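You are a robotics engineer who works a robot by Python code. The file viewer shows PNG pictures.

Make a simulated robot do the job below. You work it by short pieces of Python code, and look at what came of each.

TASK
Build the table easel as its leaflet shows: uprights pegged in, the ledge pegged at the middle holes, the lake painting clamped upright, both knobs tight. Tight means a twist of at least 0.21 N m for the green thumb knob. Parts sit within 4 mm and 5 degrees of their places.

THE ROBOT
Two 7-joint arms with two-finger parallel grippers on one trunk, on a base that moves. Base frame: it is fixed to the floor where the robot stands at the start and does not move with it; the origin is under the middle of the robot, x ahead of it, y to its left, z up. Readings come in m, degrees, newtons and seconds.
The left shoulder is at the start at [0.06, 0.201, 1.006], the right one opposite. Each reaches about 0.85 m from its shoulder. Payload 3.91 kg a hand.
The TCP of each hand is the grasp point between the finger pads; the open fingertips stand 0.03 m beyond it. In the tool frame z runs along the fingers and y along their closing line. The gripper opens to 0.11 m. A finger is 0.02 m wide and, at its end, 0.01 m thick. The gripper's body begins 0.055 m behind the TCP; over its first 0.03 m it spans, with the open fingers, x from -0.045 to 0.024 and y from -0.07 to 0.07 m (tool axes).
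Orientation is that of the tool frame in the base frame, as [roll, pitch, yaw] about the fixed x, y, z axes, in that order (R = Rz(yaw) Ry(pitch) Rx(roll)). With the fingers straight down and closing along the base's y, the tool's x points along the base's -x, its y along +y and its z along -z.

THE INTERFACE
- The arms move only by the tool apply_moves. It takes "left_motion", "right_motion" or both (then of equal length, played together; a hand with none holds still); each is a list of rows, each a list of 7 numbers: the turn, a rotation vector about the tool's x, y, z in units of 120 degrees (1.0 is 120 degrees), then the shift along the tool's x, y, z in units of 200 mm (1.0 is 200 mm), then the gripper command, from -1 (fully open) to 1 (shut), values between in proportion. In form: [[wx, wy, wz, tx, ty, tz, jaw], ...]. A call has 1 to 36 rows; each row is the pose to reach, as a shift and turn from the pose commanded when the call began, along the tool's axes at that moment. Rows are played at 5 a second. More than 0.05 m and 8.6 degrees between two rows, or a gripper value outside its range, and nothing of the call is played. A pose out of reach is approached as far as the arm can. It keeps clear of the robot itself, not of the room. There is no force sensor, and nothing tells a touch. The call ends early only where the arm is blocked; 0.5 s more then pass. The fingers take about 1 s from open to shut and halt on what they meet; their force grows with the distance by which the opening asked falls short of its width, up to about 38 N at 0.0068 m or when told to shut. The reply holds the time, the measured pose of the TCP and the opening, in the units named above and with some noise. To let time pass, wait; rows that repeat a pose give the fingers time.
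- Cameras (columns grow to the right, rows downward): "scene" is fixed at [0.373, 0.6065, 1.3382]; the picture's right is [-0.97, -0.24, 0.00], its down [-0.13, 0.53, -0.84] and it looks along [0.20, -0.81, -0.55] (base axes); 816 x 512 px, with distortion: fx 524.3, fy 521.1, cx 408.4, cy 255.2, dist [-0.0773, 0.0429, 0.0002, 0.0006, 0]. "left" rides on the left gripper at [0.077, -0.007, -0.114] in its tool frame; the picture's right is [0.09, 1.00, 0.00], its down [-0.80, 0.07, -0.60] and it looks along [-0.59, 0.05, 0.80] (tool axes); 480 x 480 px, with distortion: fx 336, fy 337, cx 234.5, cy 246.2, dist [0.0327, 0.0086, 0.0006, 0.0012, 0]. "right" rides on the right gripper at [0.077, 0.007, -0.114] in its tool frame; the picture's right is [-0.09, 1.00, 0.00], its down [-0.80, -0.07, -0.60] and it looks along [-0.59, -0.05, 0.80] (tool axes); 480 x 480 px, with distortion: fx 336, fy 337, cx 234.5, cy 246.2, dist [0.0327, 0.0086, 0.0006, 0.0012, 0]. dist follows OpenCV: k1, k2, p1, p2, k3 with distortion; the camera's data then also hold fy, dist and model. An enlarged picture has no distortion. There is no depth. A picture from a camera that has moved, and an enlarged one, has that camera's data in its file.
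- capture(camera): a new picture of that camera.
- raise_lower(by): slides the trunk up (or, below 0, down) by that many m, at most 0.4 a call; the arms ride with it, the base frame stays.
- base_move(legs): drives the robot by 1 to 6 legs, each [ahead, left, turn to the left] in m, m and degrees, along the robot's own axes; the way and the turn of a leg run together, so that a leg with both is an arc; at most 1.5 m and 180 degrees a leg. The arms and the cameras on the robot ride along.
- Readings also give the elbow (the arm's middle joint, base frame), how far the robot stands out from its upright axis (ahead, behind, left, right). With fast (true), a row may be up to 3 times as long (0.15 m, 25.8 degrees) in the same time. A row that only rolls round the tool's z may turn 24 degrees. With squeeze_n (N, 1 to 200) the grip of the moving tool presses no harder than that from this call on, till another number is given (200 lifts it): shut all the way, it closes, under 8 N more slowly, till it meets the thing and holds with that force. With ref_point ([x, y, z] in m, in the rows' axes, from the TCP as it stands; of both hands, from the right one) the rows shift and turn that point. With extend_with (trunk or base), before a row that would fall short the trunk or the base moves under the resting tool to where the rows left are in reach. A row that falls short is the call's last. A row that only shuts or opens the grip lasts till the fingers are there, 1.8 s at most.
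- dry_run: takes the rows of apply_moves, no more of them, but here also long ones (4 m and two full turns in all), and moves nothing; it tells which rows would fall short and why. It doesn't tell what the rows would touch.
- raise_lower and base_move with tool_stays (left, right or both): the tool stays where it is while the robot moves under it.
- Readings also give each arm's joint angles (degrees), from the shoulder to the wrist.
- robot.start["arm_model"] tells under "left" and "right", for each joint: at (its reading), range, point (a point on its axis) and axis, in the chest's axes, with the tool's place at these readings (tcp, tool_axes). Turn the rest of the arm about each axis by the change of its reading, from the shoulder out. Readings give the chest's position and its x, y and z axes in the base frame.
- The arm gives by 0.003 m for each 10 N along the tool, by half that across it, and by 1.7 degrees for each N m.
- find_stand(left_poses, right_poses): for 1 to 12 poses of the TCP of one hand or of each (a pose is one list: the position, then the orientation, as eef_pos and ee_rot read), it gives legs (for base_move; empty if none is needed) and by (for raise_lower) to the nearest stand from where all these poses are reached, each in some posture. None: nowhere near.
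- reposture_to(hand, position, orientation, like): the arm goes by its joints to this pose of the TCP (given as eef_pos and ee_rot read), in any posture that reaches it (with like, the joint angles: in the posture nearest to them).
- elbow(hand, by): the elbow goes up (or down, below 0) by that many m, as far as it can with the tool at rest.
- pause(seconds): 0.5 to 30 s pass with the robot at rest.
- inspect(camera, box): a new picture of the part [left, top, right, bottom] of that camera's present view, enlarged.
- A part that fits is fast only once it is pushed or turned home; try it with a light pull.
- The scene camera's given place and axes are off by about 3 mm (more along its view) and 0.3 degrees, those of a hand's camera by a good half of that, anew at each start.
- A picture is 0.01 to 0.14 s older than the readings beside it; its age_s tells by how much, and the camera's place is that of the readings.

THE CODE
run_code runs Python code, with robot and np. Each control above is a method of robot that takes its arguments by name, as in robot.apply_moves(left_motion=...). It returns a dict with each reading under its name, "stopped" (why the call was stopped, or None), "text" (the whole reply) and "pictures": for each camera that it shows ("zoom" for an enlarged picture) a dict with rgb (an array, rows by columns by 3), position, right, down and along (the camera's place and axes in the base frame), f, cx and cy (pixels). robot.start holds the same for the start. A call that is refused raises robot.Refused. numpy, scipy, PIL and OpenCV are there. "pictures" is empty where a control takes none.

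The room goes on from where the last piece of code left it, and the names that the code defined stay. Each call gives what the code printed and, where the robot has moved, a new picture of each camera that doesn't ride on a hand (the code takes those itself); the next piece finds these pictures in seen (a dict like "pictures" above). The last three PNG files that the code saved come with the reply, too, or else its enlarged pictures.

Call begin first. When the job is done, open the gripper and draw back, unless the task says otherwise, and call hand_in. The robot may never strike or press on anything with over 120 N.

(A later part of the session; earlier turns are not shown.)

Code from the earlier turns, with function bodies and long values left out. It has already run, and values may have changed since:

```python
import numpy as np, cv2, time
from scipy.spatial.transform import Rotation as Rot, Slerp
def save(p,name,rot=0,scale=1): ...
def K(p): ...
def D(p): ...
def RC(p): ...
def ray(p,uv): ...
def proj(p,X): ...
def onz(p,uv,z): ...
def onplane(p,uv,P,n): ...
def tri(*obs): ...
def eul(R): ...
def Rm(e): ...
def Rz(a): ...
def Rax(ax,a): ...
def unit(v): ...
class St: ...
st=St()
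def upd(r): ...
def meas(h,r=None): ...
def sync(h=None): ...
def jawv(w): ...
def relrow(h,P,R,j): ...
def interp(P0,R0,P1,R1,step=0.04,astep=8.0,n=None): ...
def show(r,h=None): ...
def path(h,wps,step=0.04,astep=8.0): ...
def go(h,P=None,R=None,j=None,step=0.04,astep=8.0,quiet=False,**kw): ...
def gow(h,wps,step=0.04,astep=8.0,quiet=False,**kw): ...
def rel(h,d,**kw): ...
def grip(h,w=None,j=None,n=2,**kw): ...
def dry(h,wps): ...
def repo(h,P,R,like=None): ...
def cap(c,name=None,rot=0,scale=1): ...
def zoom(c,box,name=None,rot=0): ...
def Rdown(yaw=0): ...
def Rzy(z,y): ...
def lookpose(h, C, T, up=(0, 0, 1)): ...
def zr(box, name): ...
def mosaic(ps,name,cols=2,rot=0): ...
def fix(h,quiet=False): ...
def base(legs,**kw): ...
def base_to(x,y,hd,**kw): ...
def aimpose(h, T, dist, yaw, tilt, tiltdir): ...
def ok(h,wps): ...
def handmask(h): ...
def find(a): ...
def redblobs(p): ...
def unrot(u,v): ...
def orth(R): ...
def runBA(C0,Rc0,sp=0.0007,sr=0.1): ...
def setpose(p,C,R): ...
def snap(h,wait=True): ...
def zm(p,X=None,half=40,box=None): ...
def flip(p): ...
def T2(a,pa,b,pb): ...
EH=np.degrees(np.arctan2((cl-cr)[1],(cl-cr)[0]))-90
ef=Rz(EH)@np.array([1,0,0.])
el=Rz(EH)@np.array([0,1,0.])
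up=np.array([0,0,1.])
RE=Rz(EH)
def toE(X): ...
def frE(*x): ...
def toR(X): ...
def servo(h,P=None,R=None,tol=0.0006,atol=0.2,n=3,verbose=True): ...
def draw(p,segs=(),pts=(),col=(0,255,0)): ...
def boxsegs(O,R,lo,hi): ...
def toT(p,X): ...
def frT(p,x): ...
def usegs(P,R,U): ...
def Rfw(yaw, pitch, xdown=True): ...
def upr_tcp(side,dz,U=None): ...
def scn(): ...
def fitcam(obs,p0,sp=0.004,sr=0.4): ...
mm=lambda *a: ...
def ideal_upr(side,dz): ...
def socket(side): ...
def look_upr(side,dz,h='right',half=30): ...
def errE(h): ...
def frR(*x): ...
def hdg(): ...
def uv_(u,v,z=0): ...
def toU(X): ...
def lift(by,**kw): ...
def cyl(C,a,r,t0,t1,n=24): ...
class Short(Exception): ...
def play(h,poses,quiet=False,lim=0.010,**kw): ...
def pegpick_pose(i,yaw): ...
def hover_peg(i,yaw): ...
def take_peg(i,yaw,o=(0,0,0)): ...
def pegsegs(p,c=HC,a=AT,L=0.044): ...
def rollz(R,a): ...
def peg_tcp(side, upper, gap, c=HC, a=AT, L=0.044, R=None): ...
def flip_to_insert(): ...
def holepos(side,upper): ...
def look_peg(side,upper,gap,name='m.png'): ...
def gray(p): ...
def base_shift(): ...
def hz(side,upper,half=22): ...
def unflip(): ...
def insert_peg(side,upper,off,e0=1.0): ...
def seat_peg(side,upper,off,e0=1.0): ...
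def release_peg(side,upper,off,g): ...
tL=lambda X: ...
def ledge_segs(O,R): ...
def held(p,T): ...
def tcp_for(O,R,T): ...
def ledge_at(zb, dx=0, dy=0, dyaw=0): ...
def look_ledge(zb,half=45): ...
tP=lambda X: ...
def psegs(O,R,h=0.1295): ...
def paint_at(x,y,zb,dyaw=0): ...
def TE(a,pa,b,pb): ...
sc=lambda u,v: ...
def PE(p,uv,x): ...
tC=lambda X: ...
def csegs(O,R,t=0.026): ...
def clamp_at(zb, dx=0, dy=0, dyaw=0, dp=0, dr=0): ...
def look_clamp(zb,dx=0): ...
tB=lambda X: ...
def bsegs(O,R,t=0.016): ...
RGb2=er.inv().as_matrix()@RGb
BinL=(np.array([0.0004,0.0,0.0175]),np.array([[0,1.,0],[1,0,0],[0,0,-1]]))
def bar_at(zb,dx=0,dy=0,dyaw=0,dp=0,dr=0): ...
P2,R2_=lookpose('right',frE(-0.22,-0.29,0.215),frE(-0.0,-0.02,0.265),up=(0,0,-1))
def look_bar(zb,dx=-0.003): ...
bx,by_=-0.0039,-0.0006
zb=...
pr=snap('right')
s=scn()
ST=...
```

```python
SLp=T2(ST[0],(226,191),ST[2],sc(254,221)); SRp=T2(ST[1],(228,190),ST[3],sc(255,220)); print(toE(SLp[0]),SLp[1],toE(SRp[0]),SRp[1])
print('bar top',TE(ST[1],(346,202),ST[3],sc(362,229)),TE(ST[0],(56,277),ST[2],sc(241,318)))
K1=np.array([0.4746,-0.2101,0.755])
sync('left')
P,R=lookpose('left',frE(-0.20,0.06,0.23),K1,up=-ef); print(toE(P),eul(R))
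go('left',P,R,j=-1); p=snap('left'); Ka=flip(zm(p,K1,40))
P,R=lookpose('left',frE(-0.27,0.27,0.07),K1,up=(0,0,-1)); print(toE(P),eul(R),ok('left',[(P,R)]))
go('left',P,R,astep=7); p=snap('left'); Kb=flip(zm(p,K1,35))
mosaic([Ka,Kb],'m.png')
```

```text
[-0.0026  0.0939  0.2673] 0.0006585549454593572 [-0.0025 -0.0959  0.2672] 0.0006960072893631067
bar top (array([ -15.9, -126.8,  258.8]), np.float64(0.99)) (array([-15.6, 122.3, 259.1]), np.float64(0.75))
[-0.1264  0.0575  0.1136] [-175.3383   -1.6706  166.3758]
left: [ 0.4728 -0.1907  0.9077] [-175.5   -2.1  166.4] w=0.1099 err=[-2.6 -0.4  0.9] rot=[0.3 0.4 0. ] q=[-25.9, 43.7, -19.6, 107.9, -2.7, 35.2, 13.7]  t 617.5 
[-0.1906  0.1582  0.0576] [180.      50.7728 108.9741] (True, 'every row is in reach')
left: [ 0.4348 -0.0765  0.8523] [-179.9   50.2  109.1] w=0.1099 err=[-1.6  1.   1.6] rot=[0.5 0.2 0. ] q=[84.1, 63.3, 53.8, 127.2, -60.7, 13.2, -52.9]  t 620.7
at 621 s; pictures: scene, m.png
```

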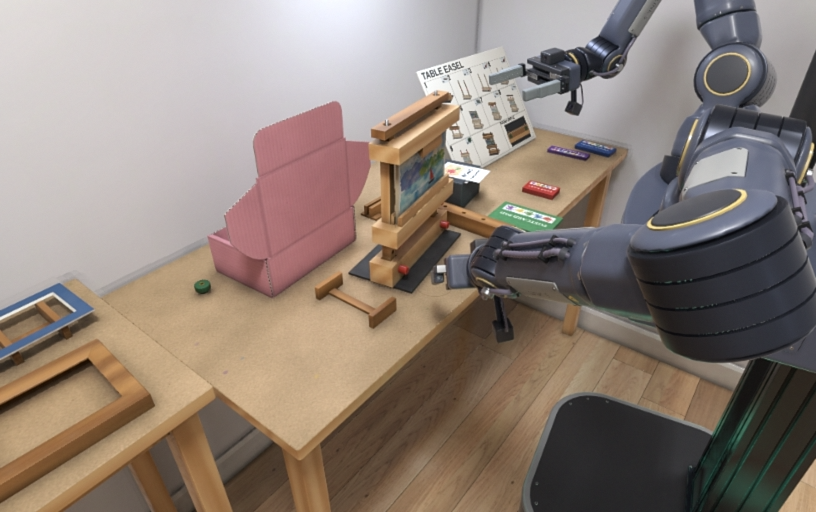

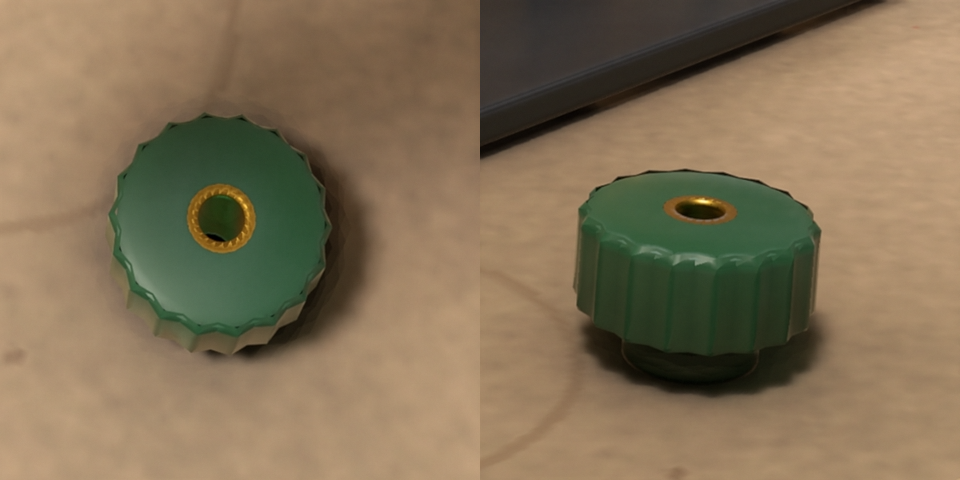

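```python
kt=T2(Ka,(222,218),Kb,(220,209)); print(kt,toE(kt[0]))
d=(kt[0]-Kb['position'])@Kb['along']; print('dia',244/Kb['f']*d,'boss',139/Kb['f']*d,'dia top view',220/Ka['f']*((kt[0]-Ka['position'])@Ka['along']))
n=unit((kt[0]-Kb['position'])*[1,1,0])
print('wheel top edge',onplane(Kb,(215,262),kt[0]-n*0.016,n)[2],'wheel bottom',onplane(Kb,(212,354),kt[0]-n*0.016,n)[2],'boss bottom',onplane(Kb,(210,384),kt[0]-n*0.009,n)[2])
go('left',frE(-0.20,0.16,0.20),Rdown(EH-20),astep=7)
print(st.last['left_elbow'])
```

```text
(array([ 0.4765, -0.2078,  0.7595]), np.float64(2.1365906624231747e-05)) [-0.1212  0.0408 -0.0337]
dia 0.029806144199896266 boss 0.016979729687645825 dia top view 0.029038429798689584
wheel top edge 0.7594459313839733 wheel bottom 0.7485980778718622 boss bottom 0.7417630272764302
left: [ 0.4258 -0.0741  0.9964] [179.7  -0.7 146.6] w=0.1099 err=[-1.9 -0.6  3.3] rot=[0.6 0.4 0.1] q=[19.0, 17.0, 26.8, 122.4, -36.5, 51.7, 13.0]  t 623.5 
[0.2583, 0.1027, 1.3995]
at 623 s; pictures: scene
```

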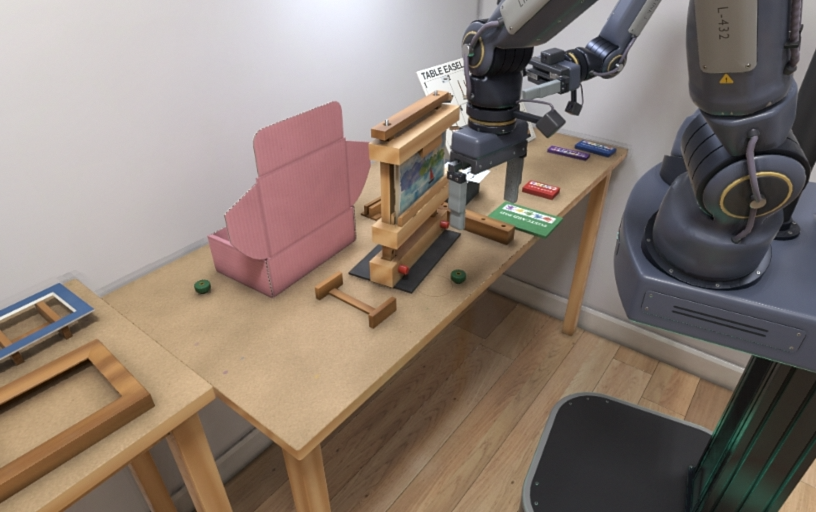

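```python
def ksegs(O,R): # O: centre of the knob's top
    return cyl(O,R[:,2],0.0148,-0.011,0)+cyl(O,R[:,2],0.0045,0,0)+cyl(O,R[:,2],0.0085,-0.019,-0.019)
K1=kt[0].copy(); RK=Rdown(EH); GK=K1+[0,0,0.0185]
sync('left')
go('left',GK+[0,0,0.10]-ef*0.02,RK,j=jawv(0.048)); go('left',GK+[0,0,0.025],RK,step=0.02)
def brass(z):
    a=z['rgb'].astype(float); hsv=cv2.cvtColor(z['rgb'].astype(np.uint8),cv2.COLOR_RGB2HSV).astype(float)
    g=((hsv[...,0]>45)&(hsv[...,0]<95)&(hsv[...,1]>40)).astype(np.uint8); g=cv2.morphologyEx(g,cv2.MORPH_OPEN,np.ones((3,3)))
    n,l,s,c=cv2.connectedComponentsWithStats(g); i=1+np.argmax(s[1:,4]); m=(l==i).astype(np.uint8)
    cs,hi=cv2.findContours(m,cv2.RETR_CCOMP,cv2.CHAIN_APPROX_NONE)
    inner=[c_ for c_,h in zip(cs,hi[0]) if h[3]>=0]; c_=max(inner,key=cv2.contourArea)
    return cv2.fitEllipse(c_)
p=snap('left'); z=flip(zm(p,K1,45)); el_=brass(z); print(el_)
Kc=onz(z,el_[0],0.7595); kin=toT(p,Kc); print(Kc-K1,kin,p['tcp'][0]-st.cmd['left'][0],np.degrees(Rot.from_matrix(p['tcp'][1]@RK.T).as_rotvec()))
save(draw(z,ksegs(Kc,np.eye(3)),col=(255,255,0)),'z.png')
```

```text
left: [ 0.4569 -0.2032  0.876 ] [-179.8    0.2  166.4] w=0.0476 err=[-0.2 -0.1 -2. ] rot=[-0.2 -0.1 -0.1] q=[-2.6, 48.1, 14.9, 110.3, -52.1, 39.9, 58.9]  t 624.9 
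left: [ 0.4767 -0.2073  0.8014] [-179.7    0.2  166.3] w=0.0476 err=[ 0.2  0.5 -1.6] rot=[-0.3 -0.1 -0.2] q=[-2.0, 60.0, 9.7, 103.9, -58.9, 33.3, 61.7]  t 626.1 
((153.62423706054688, 345.18695068359375), (10.933279991149902, 73.11087799072266), 128.7987823486328)
[-0.0094  0.0094  0.    ] [0.0112 0.0062 0.0417] [-0.      0.001  -0.0017] [-0.3571 -0.1736 -0.2493]
at 627 s; pictures: scene, z.png
```

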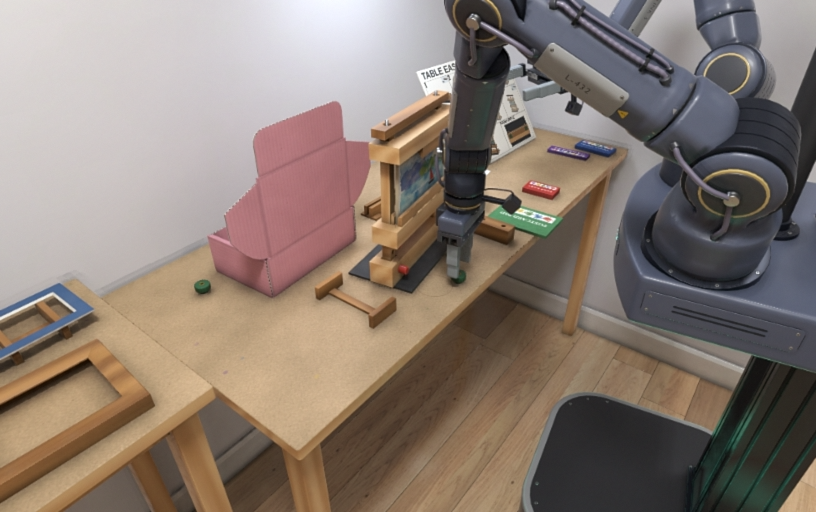

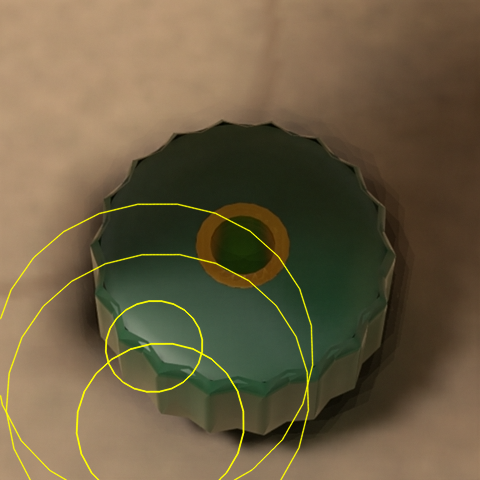

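```python
def brass(z):
    hsv=cv2.cvtColor(z['rgb'].astype(np.uint8),cv2.COLOR_RGB2HSV).astype(float)
    g=((hsv[...,0]>10)&(hsv[...,0]<30)&(hsv[...,1]>150)&(hsv[...,2]>45)).astype(np.uint8); g=cv2.morphologyEx(g,cv2.MORPH_CLOSE,np.ones((5,5)))
    n,l,s,c=cv2.connectedComponentsWithStats(g); cand=[i for i in range(1,n) if s[i,4]>400 and 40<s[i,2]<170 and 40<s[i,3]<170]
    i=min(cand,key=lambda i:np.linalg.norm(c[i]-240)); pts=np.argwhere(l==i)[:,::-1].astype(np.int32)
    return cv2.fitEllipse(cv2.convexHull(pts))
print(brass(z))
Kc=onz(z,(243,245),0.7595); print(Kc-K1,toT(p,Kc))
def take_knob(p,Kc,R,h='left',sq=20):
    # move relative to the true pose of the picture p
    Pm,Rm_=p['tcp']; st.cmd[h]=(Pm,Rm_)
    go(h,Kc+[0,0,0.0185],R,step=0.008)
    p=snap(h); z=flip(zm(p,Kc,55)); k=toT(p,onz(z,brass(z)[0],Kc[2])); print('before grip',k)
    return p,z,k
p,z,k=take_knob(p,Kc,RK); save(z,'z.png')
```

```text
((242.27659606933594, 244.58441162109375), (85.43597412109375, 94.491455078125), 92.44459533691406)
[-0.0005 -0.0004  0.    ] [ 0.0003 -0.0012  0.0418]
left: [ 0.4762 -0.2102  0.7799] [179.8   0.  166.3] w=0.0476 err=[ 0.2 -2.   1.9] rot=[ 0.2 -0.  -0.2] q=[-2.8, 63.5, 7.8, 102.0, -60.2, 31.6, 63.1]  t 627.7 
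before grip [0.0006 0.0017 0.0206]
at 628 s; pictures: scene, z.png
```

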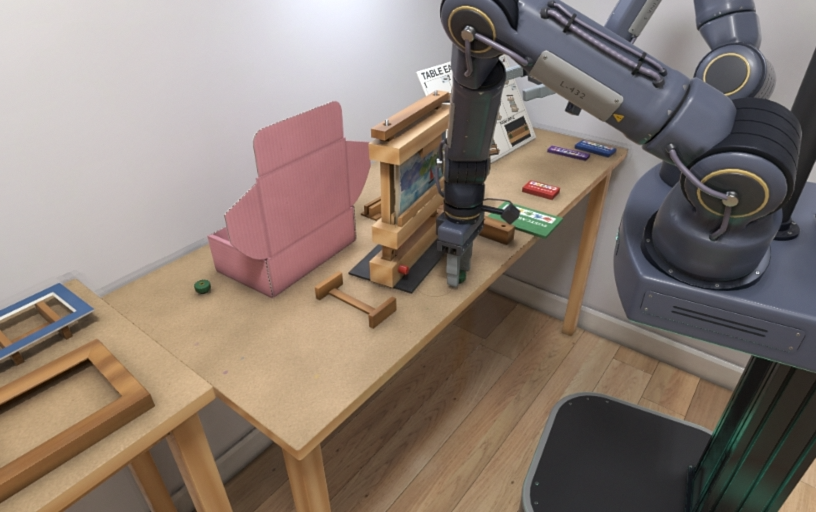

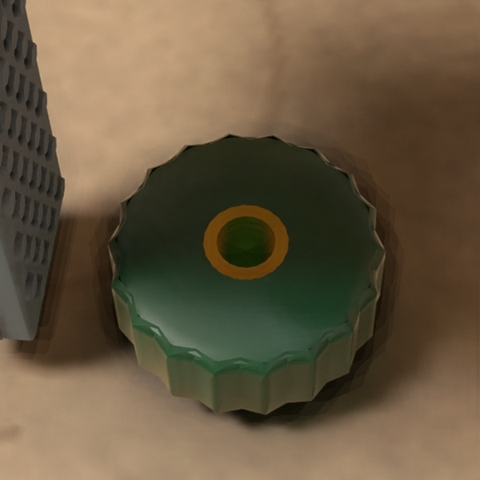

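```python
Rt=st.cmd['left'][1]
rel('left',Rt@np.array([0.0005,0.0012,0.0018]),quiet=True)
grip('left',j=1,n=4,squeeze_n=16)
p=snap('left'); zk=p['tcp'][0][2]-0.7595; print('knob top below tcp',zk)
def knob_in_hand(h,zk):
    p=snap(h); z=flip(zm(p,frT(p,[0,0,zk]),55)); e=brass(z); k=toT(p,onplane(z,e[0],frT(p,[0,0,zk]),p['tcp'][1][:,2])); print('in hand',np.round(k*1000,2),e[1]); return k,z
k,z0=knob_in_hand('left',zk)
rel('left',up*0.02,step=0.007,quiet=True); rel('left',up*0.10-ef*0.03,step=0.025)
k,z1_=knob_in_hand('left',zk); mosaic([z0,z1_],'z.png')
```

```text
left: [ 0.4746 -0.2085  0.778 ] [179.7  -0.2 166.4] w=0.0285 err=[-1.2 -1.6  1.8] rot=[ 0.3  0.1 -0.1] q=[-2.8, 63.7, 7.7, 101.9, -60.0, 31.6, 63.0]  t 630.9 
knob top below tcp 0.018560002902355377
in hand [ 0.55 -0.43 18.56] (76.48308563232422, 87.62220001220703)
left: [ 0.4475 -0.2029  0.8973] [179.7  -0.3 166.4] w=0.0285 err=[ 0.9 -3.   1.1] rot=[ 0.4  0.2 -0.1] q=[-2.8, 44.8, 16.8, 112.0, -49.9, 42.7, 58.5]  t 634.5 
in hand [ 0.58 -0.44 18.56] (74.371826171875, 85.13556671142578)
at 635 s; pictures: scene, z.png
```

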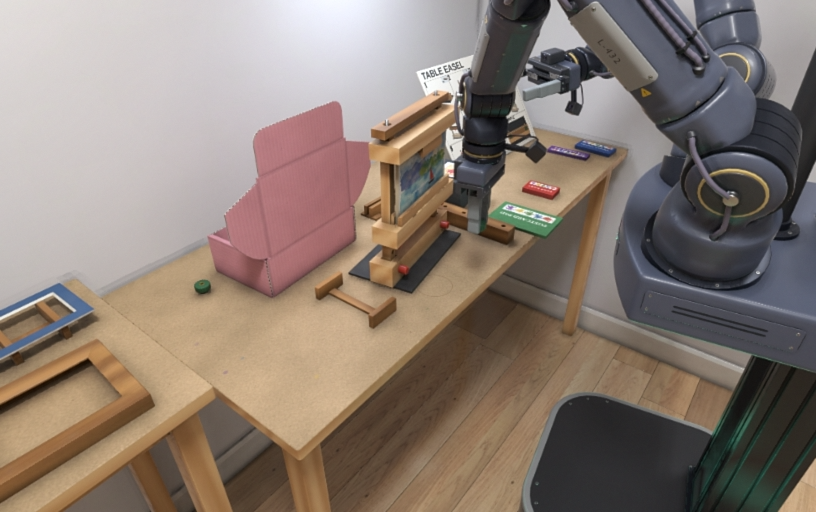

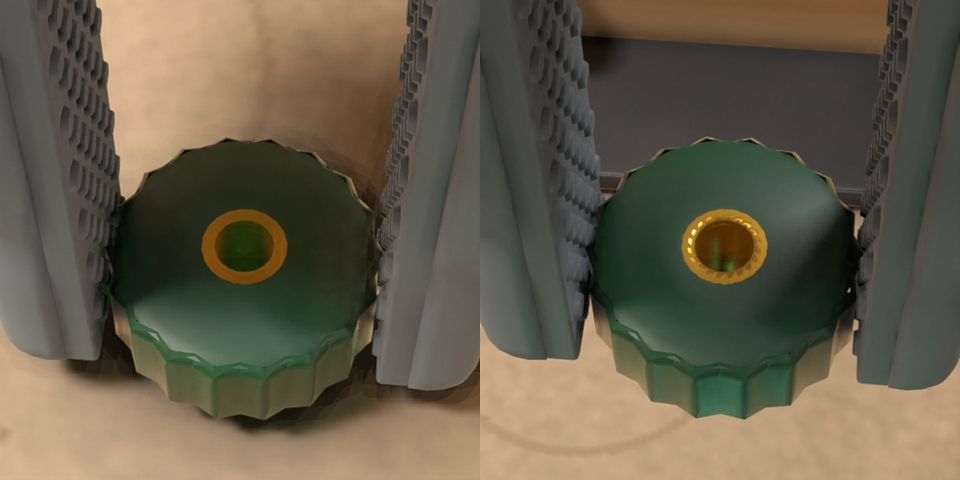

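```python
TILT=Rax(el,-0.6)
KB=np.array([0.0003,0,0.0376])   # knob's bottom centre in the tool
def knob_pose(S,dz,yaw,kb=None):
    R=TILT@Rdown(yaw); return S+TILT@np.array([0,0,dz])-R@(KB if kb is None else kb),R
SL_=frE(-0.0027,0.0935,0.2672)
sync('left')
go('left',frE(-0.13,0.08,0.35),Rdown(EH),step=0.035)
Y0=EH+130
go('left',frE(-0.10,0.09,0.35),Rdown(Y0))
go('left',*knob_pose(SL_,0.03,Y0),step=0.025)
sync('left'); go('left',*knob_pose(SL_,0.004,Y0),step=0.008)
def look_knob(S,dz,name='m.png',ovl=True):
    pr=snap('right'); s=scn(); a=flip(zm(pr,S+[0,0,0.006],28)); b=zm(s,S+[0,0,0.006],26)
    sg=ksegs(S+TILT@[0,0,dz+0.019],TILT)+[(S-TILT@[0,0,0.008],S+TILT@[0,0,0.024])] if ovl else []
    mosaic([draw(a,sg,col=(255,255,0)),draw(b,sg,col=(255,255,0))['rgb'][:480,168:648]],name); return a,b
a,b=look_knob(SL_,0.004)
```

```text
left: [ 0.4754 -0.1657  1.1429] [-179.8    0.1  166.4] w=0.0285 err=[-1.7  2.  -0.2] rot=[-0.2 -0.1 -0.1] q=[1.2, 19.3, 29.1, 94.1, -27.4, 79.8, 34.9]  t 637.1 
left: [ 0.5096 -0.1615  1.1421] [179.8  -0.1 -63.4] w=0.0285 err=[ 1.   3.4 -1. ] rot=[-0.2  0.1  0.1] q=[-13.4, 21.7, 7.0, 87.8, -21.7, 78.6, 156.2]  t 640.9 
left: [ 0.6009 -0.1811  1.128 ] [-179.6   -0.7  -63.5] w=0.0285 err=[-2.3  2.7  0.1] rot=[-0.3 -0.1 -0. ] q=[-10.3, 36.7, 7.0, 67.1, -23.7, 82.1, 150.7]  t 642.2 
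left: [ 0.6046 -0.1826  1.1016] [-179.6   -0.7  -63.5] w=0.0285 err=[ 1.1  1.2 -0.3] rot=[-0.3 -0.1 -0. ] q=[-9.8, 38.1, 6.3, 69.4, -23.8, 78.3, 151.1]  t 643.3
at 644 s; pictures: scene, m.png
```

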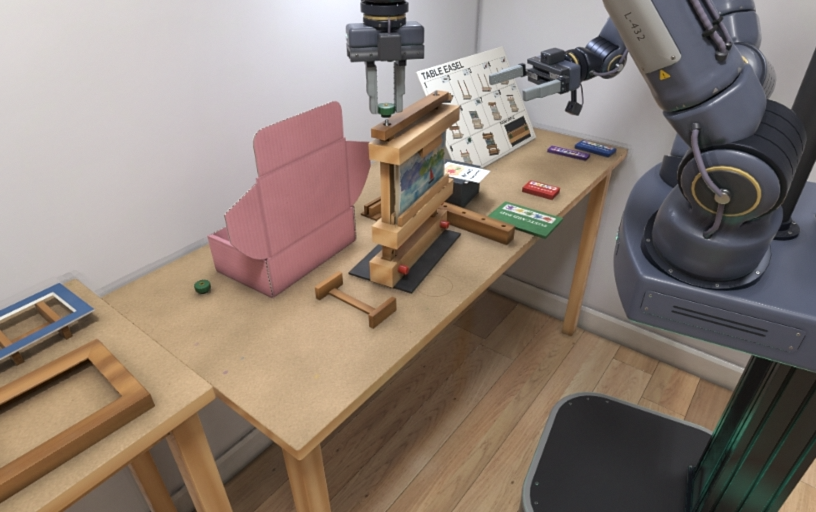

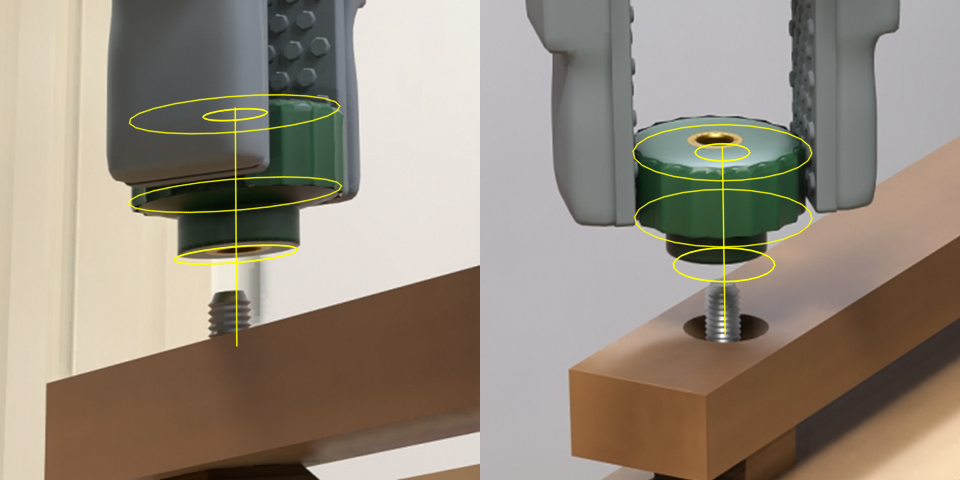

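```python
S1_=SL_+RE@np.array([-0.0012,0.0003,-0.0016])
go('left',*knob_pose(S1_,0.001,Y0),step=0.003)
a,b=look_knob(SL_,0.001,ovl=False)
```

```text
left: [ 0.6022 -0.1835  1.0974] [-179.5   -0.7  -63.5] w=0.0285 err=[-0.2 -0.2  0.1] rot=[-0.3 -0.2 -0. ] q=[-9.6, 38.2, 6.2, 70.1, -23.8, 77.5, 151.2]  t 644.5
at 645 s; pictures: scene, m.png
```

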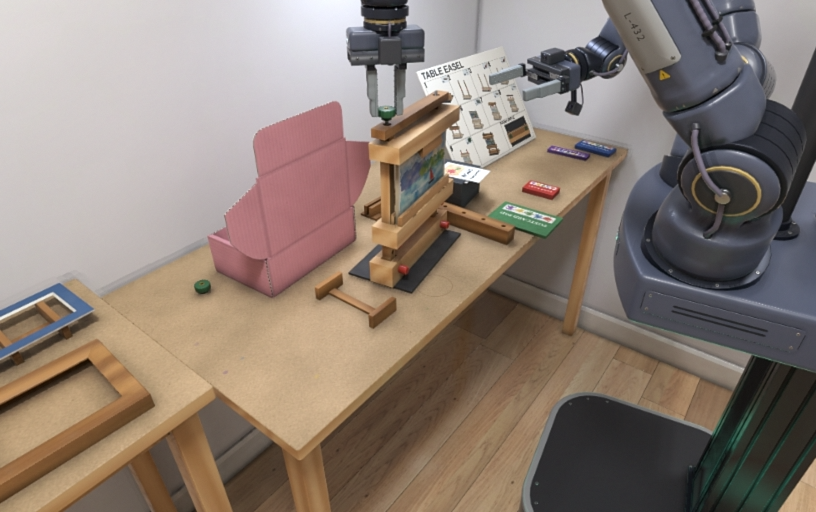

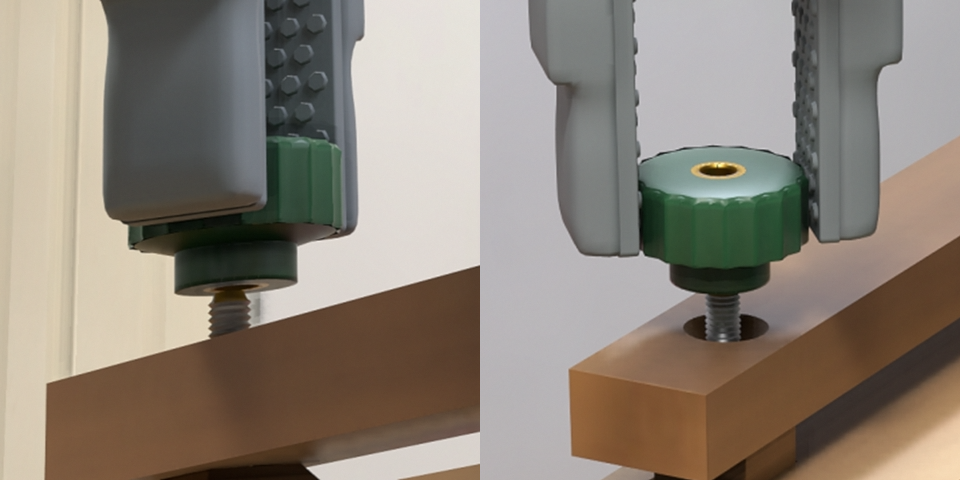

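```python
S1_=SL_+RE@np.array([-0.0018,0.0008,-0.0008])
go('left',*knob_pose(S1_,-0.0025,Y0),step=0.0015,quiet=True); print(errE('left'))
a0,b0=look_knob(SL_,0,name='m0.png',ovl=False)
PITCH=0.00125
def turn(S,dz0,y0,ang,h='left',kb=None,stepdeg=8.3,pitch=PITCH,**kw):
    n=int(np.ceil(abs(ang)/stepdeg)); poses=[]
    for i in range(1,n+1):
        P,R=knob_pose(S,dz0-pitch*ang*i/n/360,y0-ang*i/n,kb); poses.append((P,R,st.jaw[h]))
    out=[]
    for i in range(0,n,12): play(h,poses[i:i+12],quiet=True,**kw); out.append(errE(h))
    return dz0-pitch*ang/360,y0-ang,out
dz,yw,o_=turn(S1_,-0.0025,Y0,297); print(o_,st.last['left_joint angles'],st.last['left_grip_width'])
a,b=look_knob(SL_,0,ovl=False)
```

```text
(array([ 0.2,  0.9, -0. ]), array([-0.3, -0.2, -0. ]))
[(array([ 1.7,  1.2, -1.1]), array([-0.1,  0.2,  0.2])), (array([1.8, 0.6, 0.1]), array([-0.3,  0.3,  0.2])), (array([ 2.3,  0.6, -1.3]), array([-0.1,  0.2,  0.4]))] [16.7, 50.2, 58.3, 70.5, -57.6, 92.3, -127.7] 0.0285
at 655 s; pictures: scene, m0.png, m.png
```

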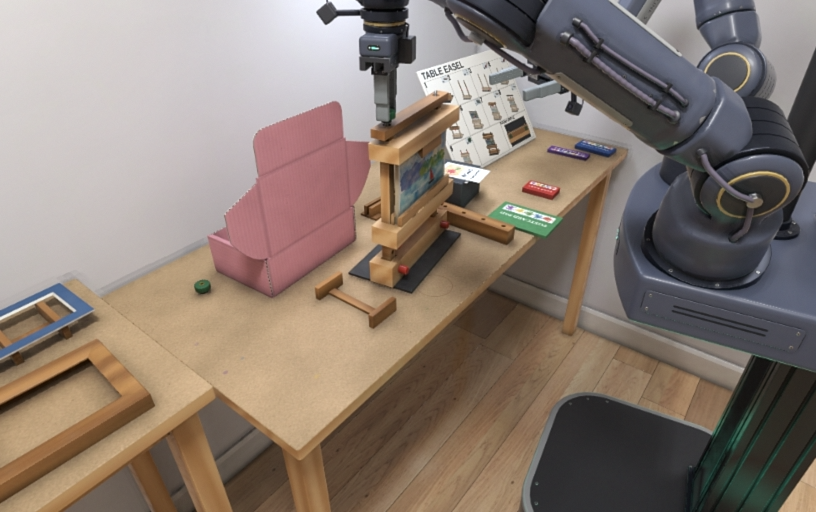

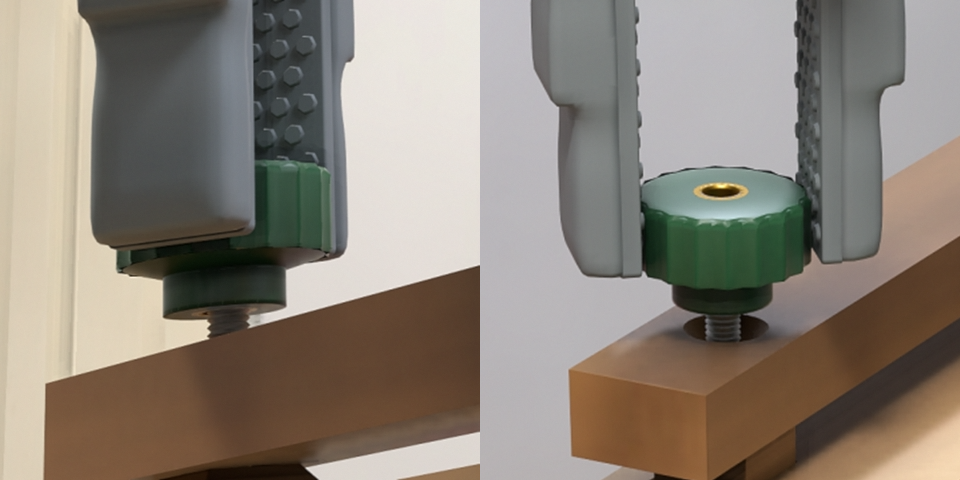

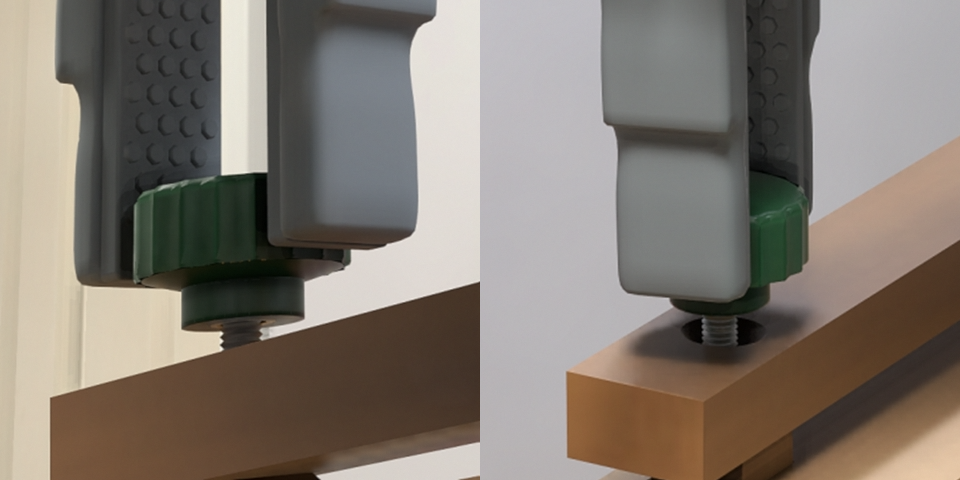

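```python
def kview(S,half=22):
    return zm(scn(),S+[0,0,0.002],half)['rgb'][:,208:608]
ims=[kview(SL_)]
go('left',*knob_pose(S1_,dz+0.003,yw),step=0.0015,quiet=True); print(errE('left')); ims.append(kview(SL_))
go('left',*knob_pose(S1_,dz,yw),step=0.0015,quiet=True); print(errE('left')); ims.append(kview(SL_))
go('left',*knob_pose(S1_,dz-0.002,yw),step=0.001,quiet=True); print(errE('left')); ims.append(kview(SL_))
mosaic(ims,'m.png',cols=4)
```

```text
(array([2. , 1.1, 0.2]), array([-0.2,  0. ,  0.4]))
(array([1.9, 1.3, 0.6]), array([-0.1,  0.1,  0.5]))
(array([0.7, 2.1, 1.1]), array([-0.2,  0. ,  0.5]))
at 657 s; pictures: scene, m.png
```

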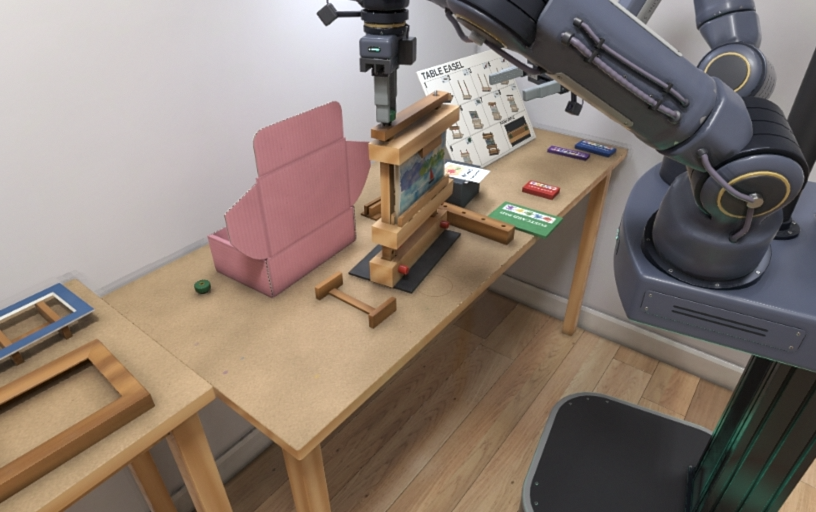

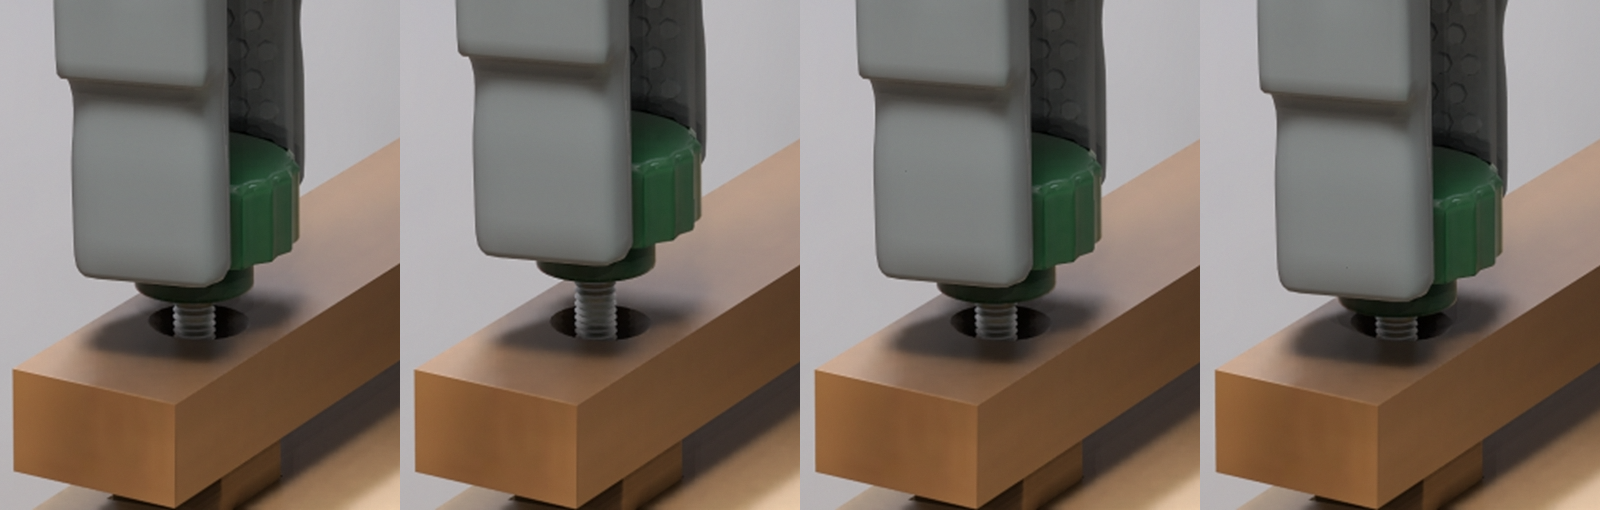

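```python
ims=[]
for d in (0.003,0.004,0.005,0.006):
    go('left',*knob_pose(S1_,dz-d,yw),step=0.001,quiet=True); print(d,errE('left')); ims.append(kview(SL_))
mosaic(ims,'m.png',cols=4)
def tm(a,b,box,m=30):
    l,t,r_,bb=box; A=cv2.cvtColor(np.ascontiguousarray(a),cv2.COLOR_RGB2GRAY); B=cv2.cvtColor(np.ascontiguousarray(b),cv2.COLOR_RGB2GRAY)
    r=cv2.matchTemplate(B[max(t-m,0):bb+m,max(l-m,0):r_+m],A[t:bb,l:r_],cv2.TM_CCOEFF_NORMED); _,mx,_,lc=cv2.minMaxLoc(r); return lc[0]+max(l-m,0)-l,lc[1]+max(t-m,0)-t,round(mx,2)
print([tm(ims[0],q,(235,150,310,270)) for q in ims],[tm(ims[0],q,(50,60,220,130)) for q in ims])
```

```text
0.003 (array([0.8, 1.6, 2. ]), array([-0.1, -0. ,  0.5]))
0.004 (array([0.6, 1.7, 3. ]), array([-0.1, -0. ,  0.5]))
0.005 (array([0.5, 1.7, 4. ]), array([-0.2, -0.1,  0.5]))
0.006 (array([0.4, 1.7, 4.9]), array([-0.1, -0.2,  0.5]))
[(0, 0, 1.0), (1, 0, 0.99), (1, 1, 0.99), (2, 1, 1.0)] [(0, 0, 1.0), (1, 1, 1.0), (1, 1, 1.0), (2, 1, 1.0)]
at 659 s; pictures: scene, m.png
```

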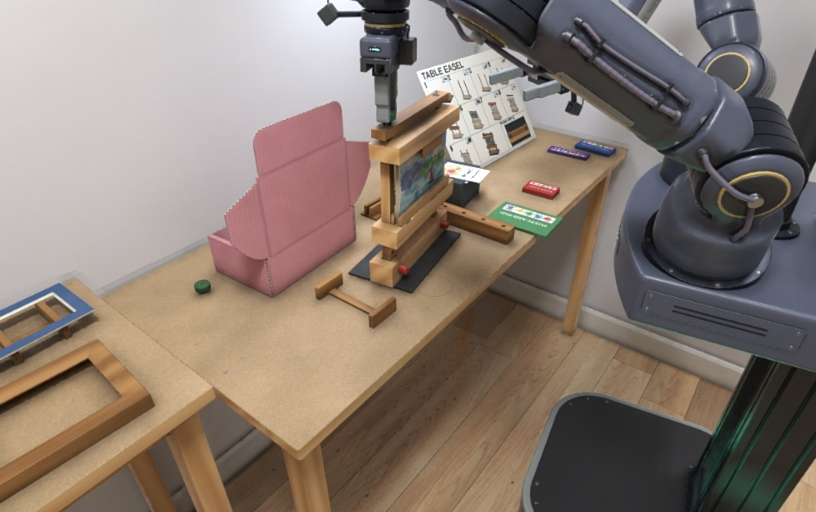

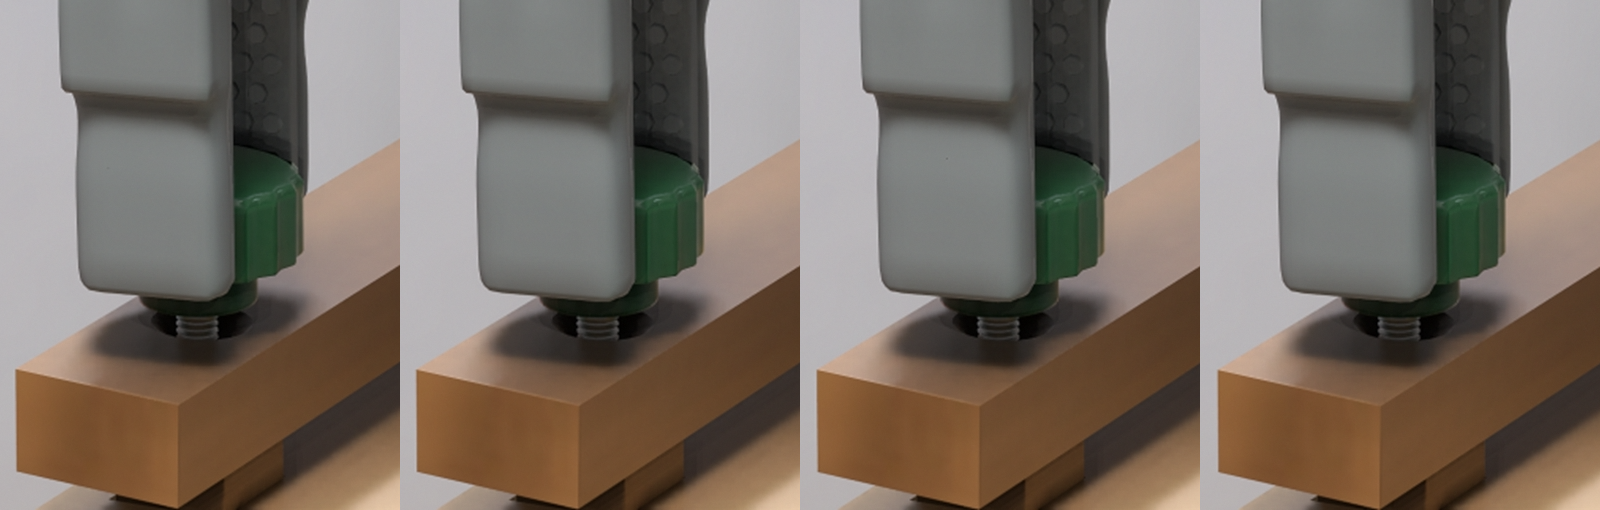

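```python
DZ0=dz-0.002   # contact height
go('left',*knob_pose(S1_,DZ0+0.001,yw),step=0.002,quiet=True)
_,yw,o_=turn(S1_,DZ0+0.001,yw,-297,pitch=0); print(o_,st.last['left_joint angles'])
go('left',*knob_pose(S1_,DZ0-0.0018,yw),step=0.001,quiet=True); print(errE('left')); ims=[kview(SL_)]
dz,yw,o_=turn(S1_,DZ0-0.0018,yw,297); print(o_,st.last['left_joint angles'],st.last['left_grip_width']); ims.append(kview(SL_))
go('left',*knob_pose(S1_,dz+0.004,yw),step=0.0015,quiet=True); print('pull',errE('left')); ims.append(kview(SL_))
go('left',*knob_pose(S1_,dz+0.001,yw),step=0.0015,quiet=True); print(errE('left')); ims.append(kview(SL_))
mosaic(ims,'m.png',cols=4)
```

```text
[(array([ 1.5, -0.1,  0.2]), array([-0.1, -0.1,  0.3])), (array([ 0.8,  0.8, -0. ]), array([-0. ,  0.2,  0.3])), (array([ 0.8,  1.1, -0.2]), array([0. , 0.2, 0.3]))] [-9.7, 38.4, 5.8, 70.4, -23.8, 77.2, 151.3]
(array([0.8, 0.5, 2.3]), array([ 0.2, -0.1,  0.1]))
[(array([0.3, 0.6, 2.7]), array([0. , 0.2, 0.2])), (array([0.7, 1. , 2.8]), array([ 0.3, -0. ,  0.3])), (array([0.6, 0.4, 2.9]), array([-0. , -0.1,  0.2]))] [16.4, 49.6, 57.3, 70.7, -56.9, 91.7, -128.1] 0.0285
pull (array([ 0.9, -0.1, -1.9]), array([-0. , -0.1,  0.2]))
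(array([1.5, 1. , 1.1]), array([-0. , -0.1,  0.2]))
at 679 s; pictures: scene, m.png
```

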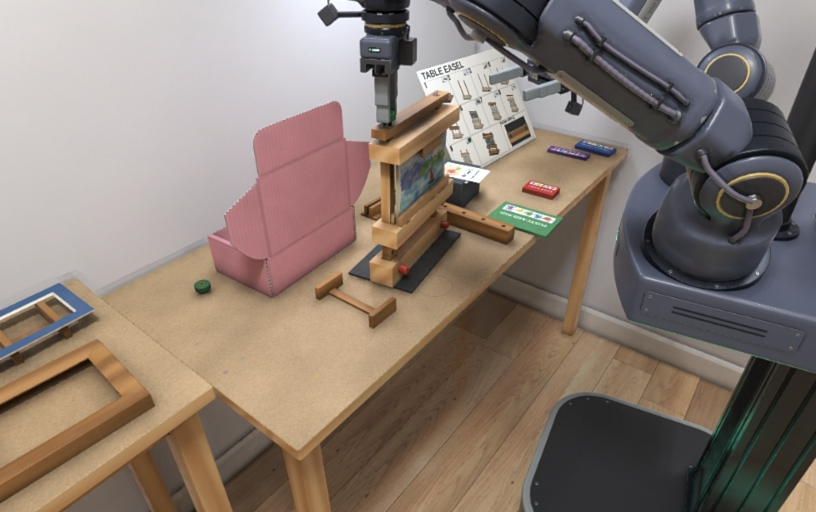

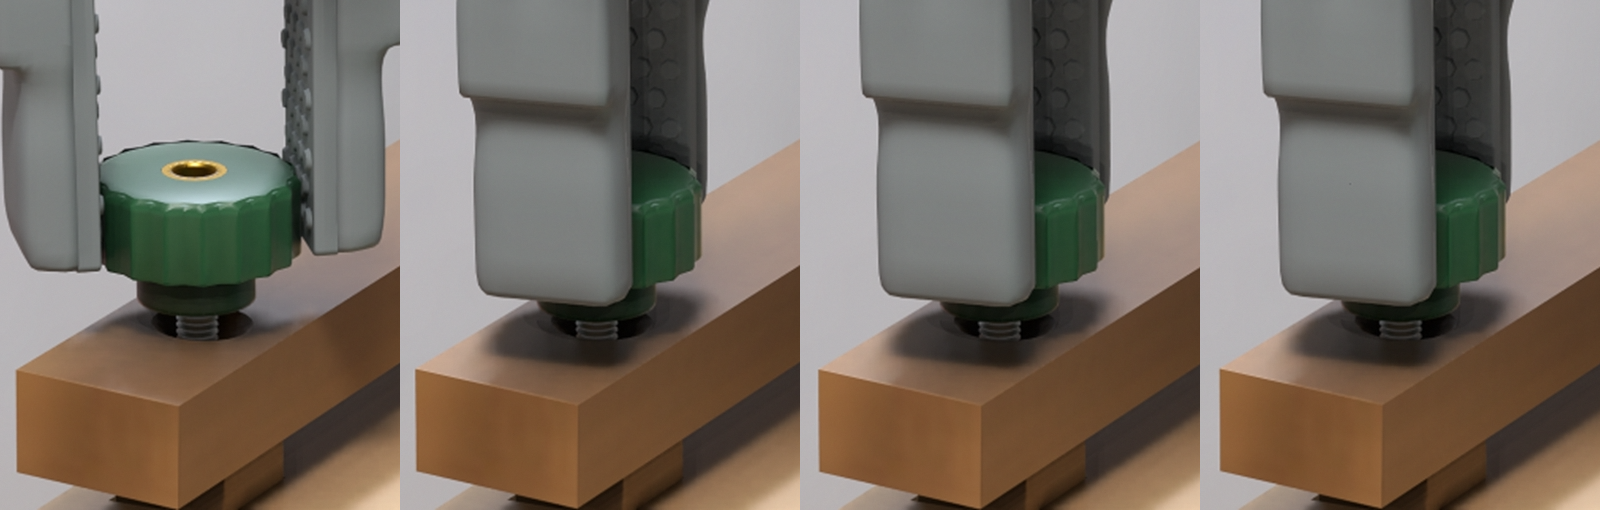

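```python
PITCH=0.001; KB=np.array([0.0,0,0.0376])
def rewind(S,dz,yw,ang=297,h='left',sq=16):
    grip(h,w=0.044,n=2,quiet=True)
    _,yw,o_=turn(S,dz,yw,-ang,h=h,pitch=0)
    grip(h,j=1,n=4,squeeze_n=sq,quiet=True); print('regrip',errE(h),st.last[h+'_grip_width'],st.last[h+'_joint angles'][6])
    return yw
def run(S,dz,yw,total,chunk,h='left',lim=0.95,pitch=None):
    done=0
    while done<total-1e-6:
        a=min(chunk,total-done); dz,yw,o_=turn(S,dz,yw,a,h=h,pitch=PITCH if pitch is None else pitch); done+=a
        print(round(done),o_[-1],st.last[h+'_grip_width'],st.last[h+'_joint angles'][6])
        if o_[-1][1][2]>lim: print('twist limit'); break
    return dz,yw
dz=dz+0.0017
yw=rewind(S1_,dz,yw); ims=[kview(SL_)]
dz,yw=run(S1_,dz,yw,297,74.25); ims.append(kview(SL_))
yw=rewind(S1_,dz,yw); ims.append(kview(SL_))
mosaic(ims,'m.png',cols=3)
```

```text
regrip (array([ 2.3, -0. ,  1.2]), array([0.1, 0.4, 0.3])) 0.0284 151.7
74 (array([2. , 0. , 1.2]), array([ 0.2,  0.2, -0.2])) 0.0284 82.2
148 (array([0.5, 1.5, 0.8]), array([ 0.1, -0.3, -0. ])) 0.0284 12.5
223 (array([-0.2,  1.3,  1.3]), array([ 0.2, -0.2,  0.2])) 0.0284 -57.0
297 (array([0.8, 0.1, 1.3]), array([-0.1, -0. ,  0.1])) 0.0284 -128.0
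regrip (array([ 2.7, -0.4,  0.4]), array([-0.1, -0.1,  0.4])) 0.0285 151.7
at 710 s; pictures: scene, m.png
```

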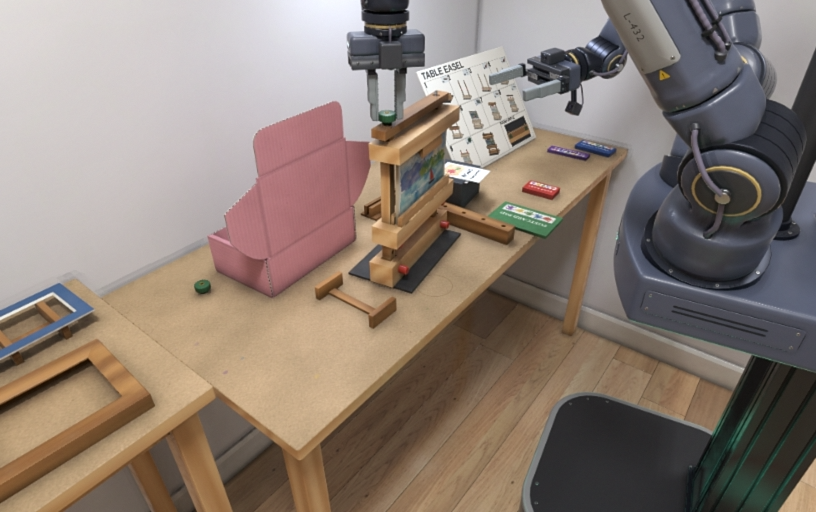

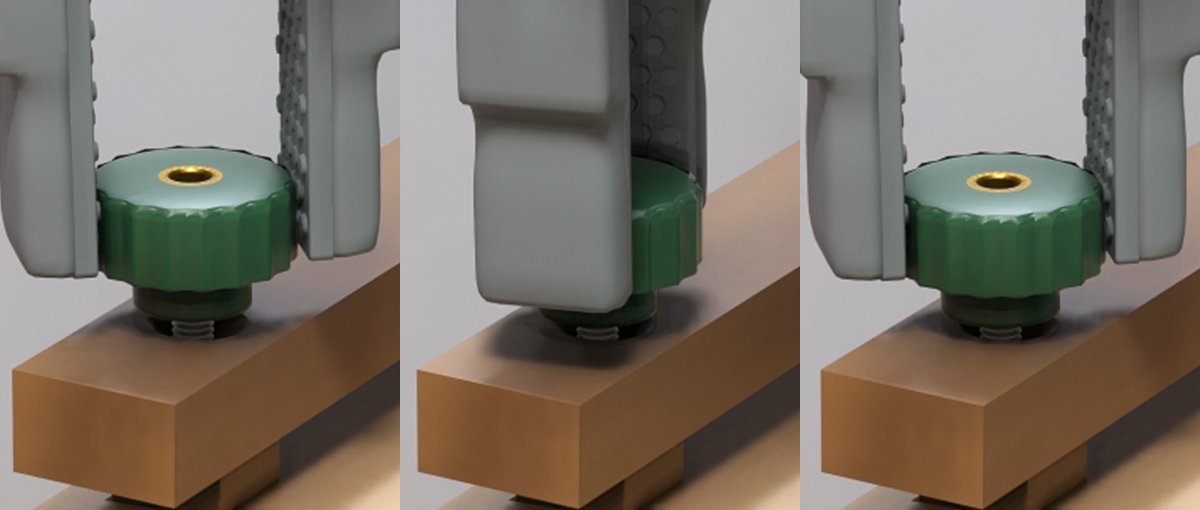

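```python
PITCH=0.0011; ims=[]
def run(S,dz,yw,total,chunk,h='left',lim=0.8,pitch=None,sg=1):
    done=0; hit=False; log=[]
    while done<total-1e-6:
        a=min(chunk,total-done); dz,yw,o_=turn(S,dz,yw,a,h=h,pitch=PITCH if pitch is None else pitch); done+=a
        P,R=meas(h); tw=np.degrees(Rot.from_matrix(R@st.cmd[h][1].T).as_rotvec())[2]
        log.append((round(done),round(tw,2),float(o_[-1][0][2])))
        if tw>lim: hit=True; break
    print(log,st.last[h+'_grip_width'],st.last[h+'_joint angles'][6],'HIT' if hit else ''); return dz,yw,hit
for i in range(2):
    dz,yw,hit=run(S1_,dz,yw,297,33); ims.append(kview(SL_))
    if hit: break
    yw=rewind(S1_,dz,yw); ims.append(kview(SL_))
mosaic(ims,'m.png',cols=4)
```

```text
[(33, np.float64(0.09), 0.4), (66, np.float64(-0.21), 0.3), (99, np.float64(-0.01), 0.8), (132, np.float64(-0.11), 0.8), (165, np.float64(-0.01), 0.8), (198, np.float64(0.09), 0.9), (231, np.float64(0.29), 0.9), (264, np.float64(0.19), 0.9), (297, np.float64(0.09), 0.9)] 0.0285 -127.7 
regrip (array([1.4, 0.5, 0.1]), array([ 0.1, -0.1,  0.1])) 0.0279 151.9
[(33, np.float64(0.39), -0.5), (66, np.float64(0.29), 0.3), (99, np.float64(-0.11), 0.3), (132, np.float64(-0.11), 0.3), (165, np.float64(0.19), 0.3), (198, np.float64(0.09), 0.8), (231, np.float64(0.09), 0.8), (264, np.float64(0.09), 0.8), (297, np.float64(0.09), -0.2)] 0.0279 -127.7 
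regrip (array([1.7, 1. , 0.9]), array([0. , 0.2, 0.3])) 0.0281 151.8
at 753 s; pictures: scene, m.png
```

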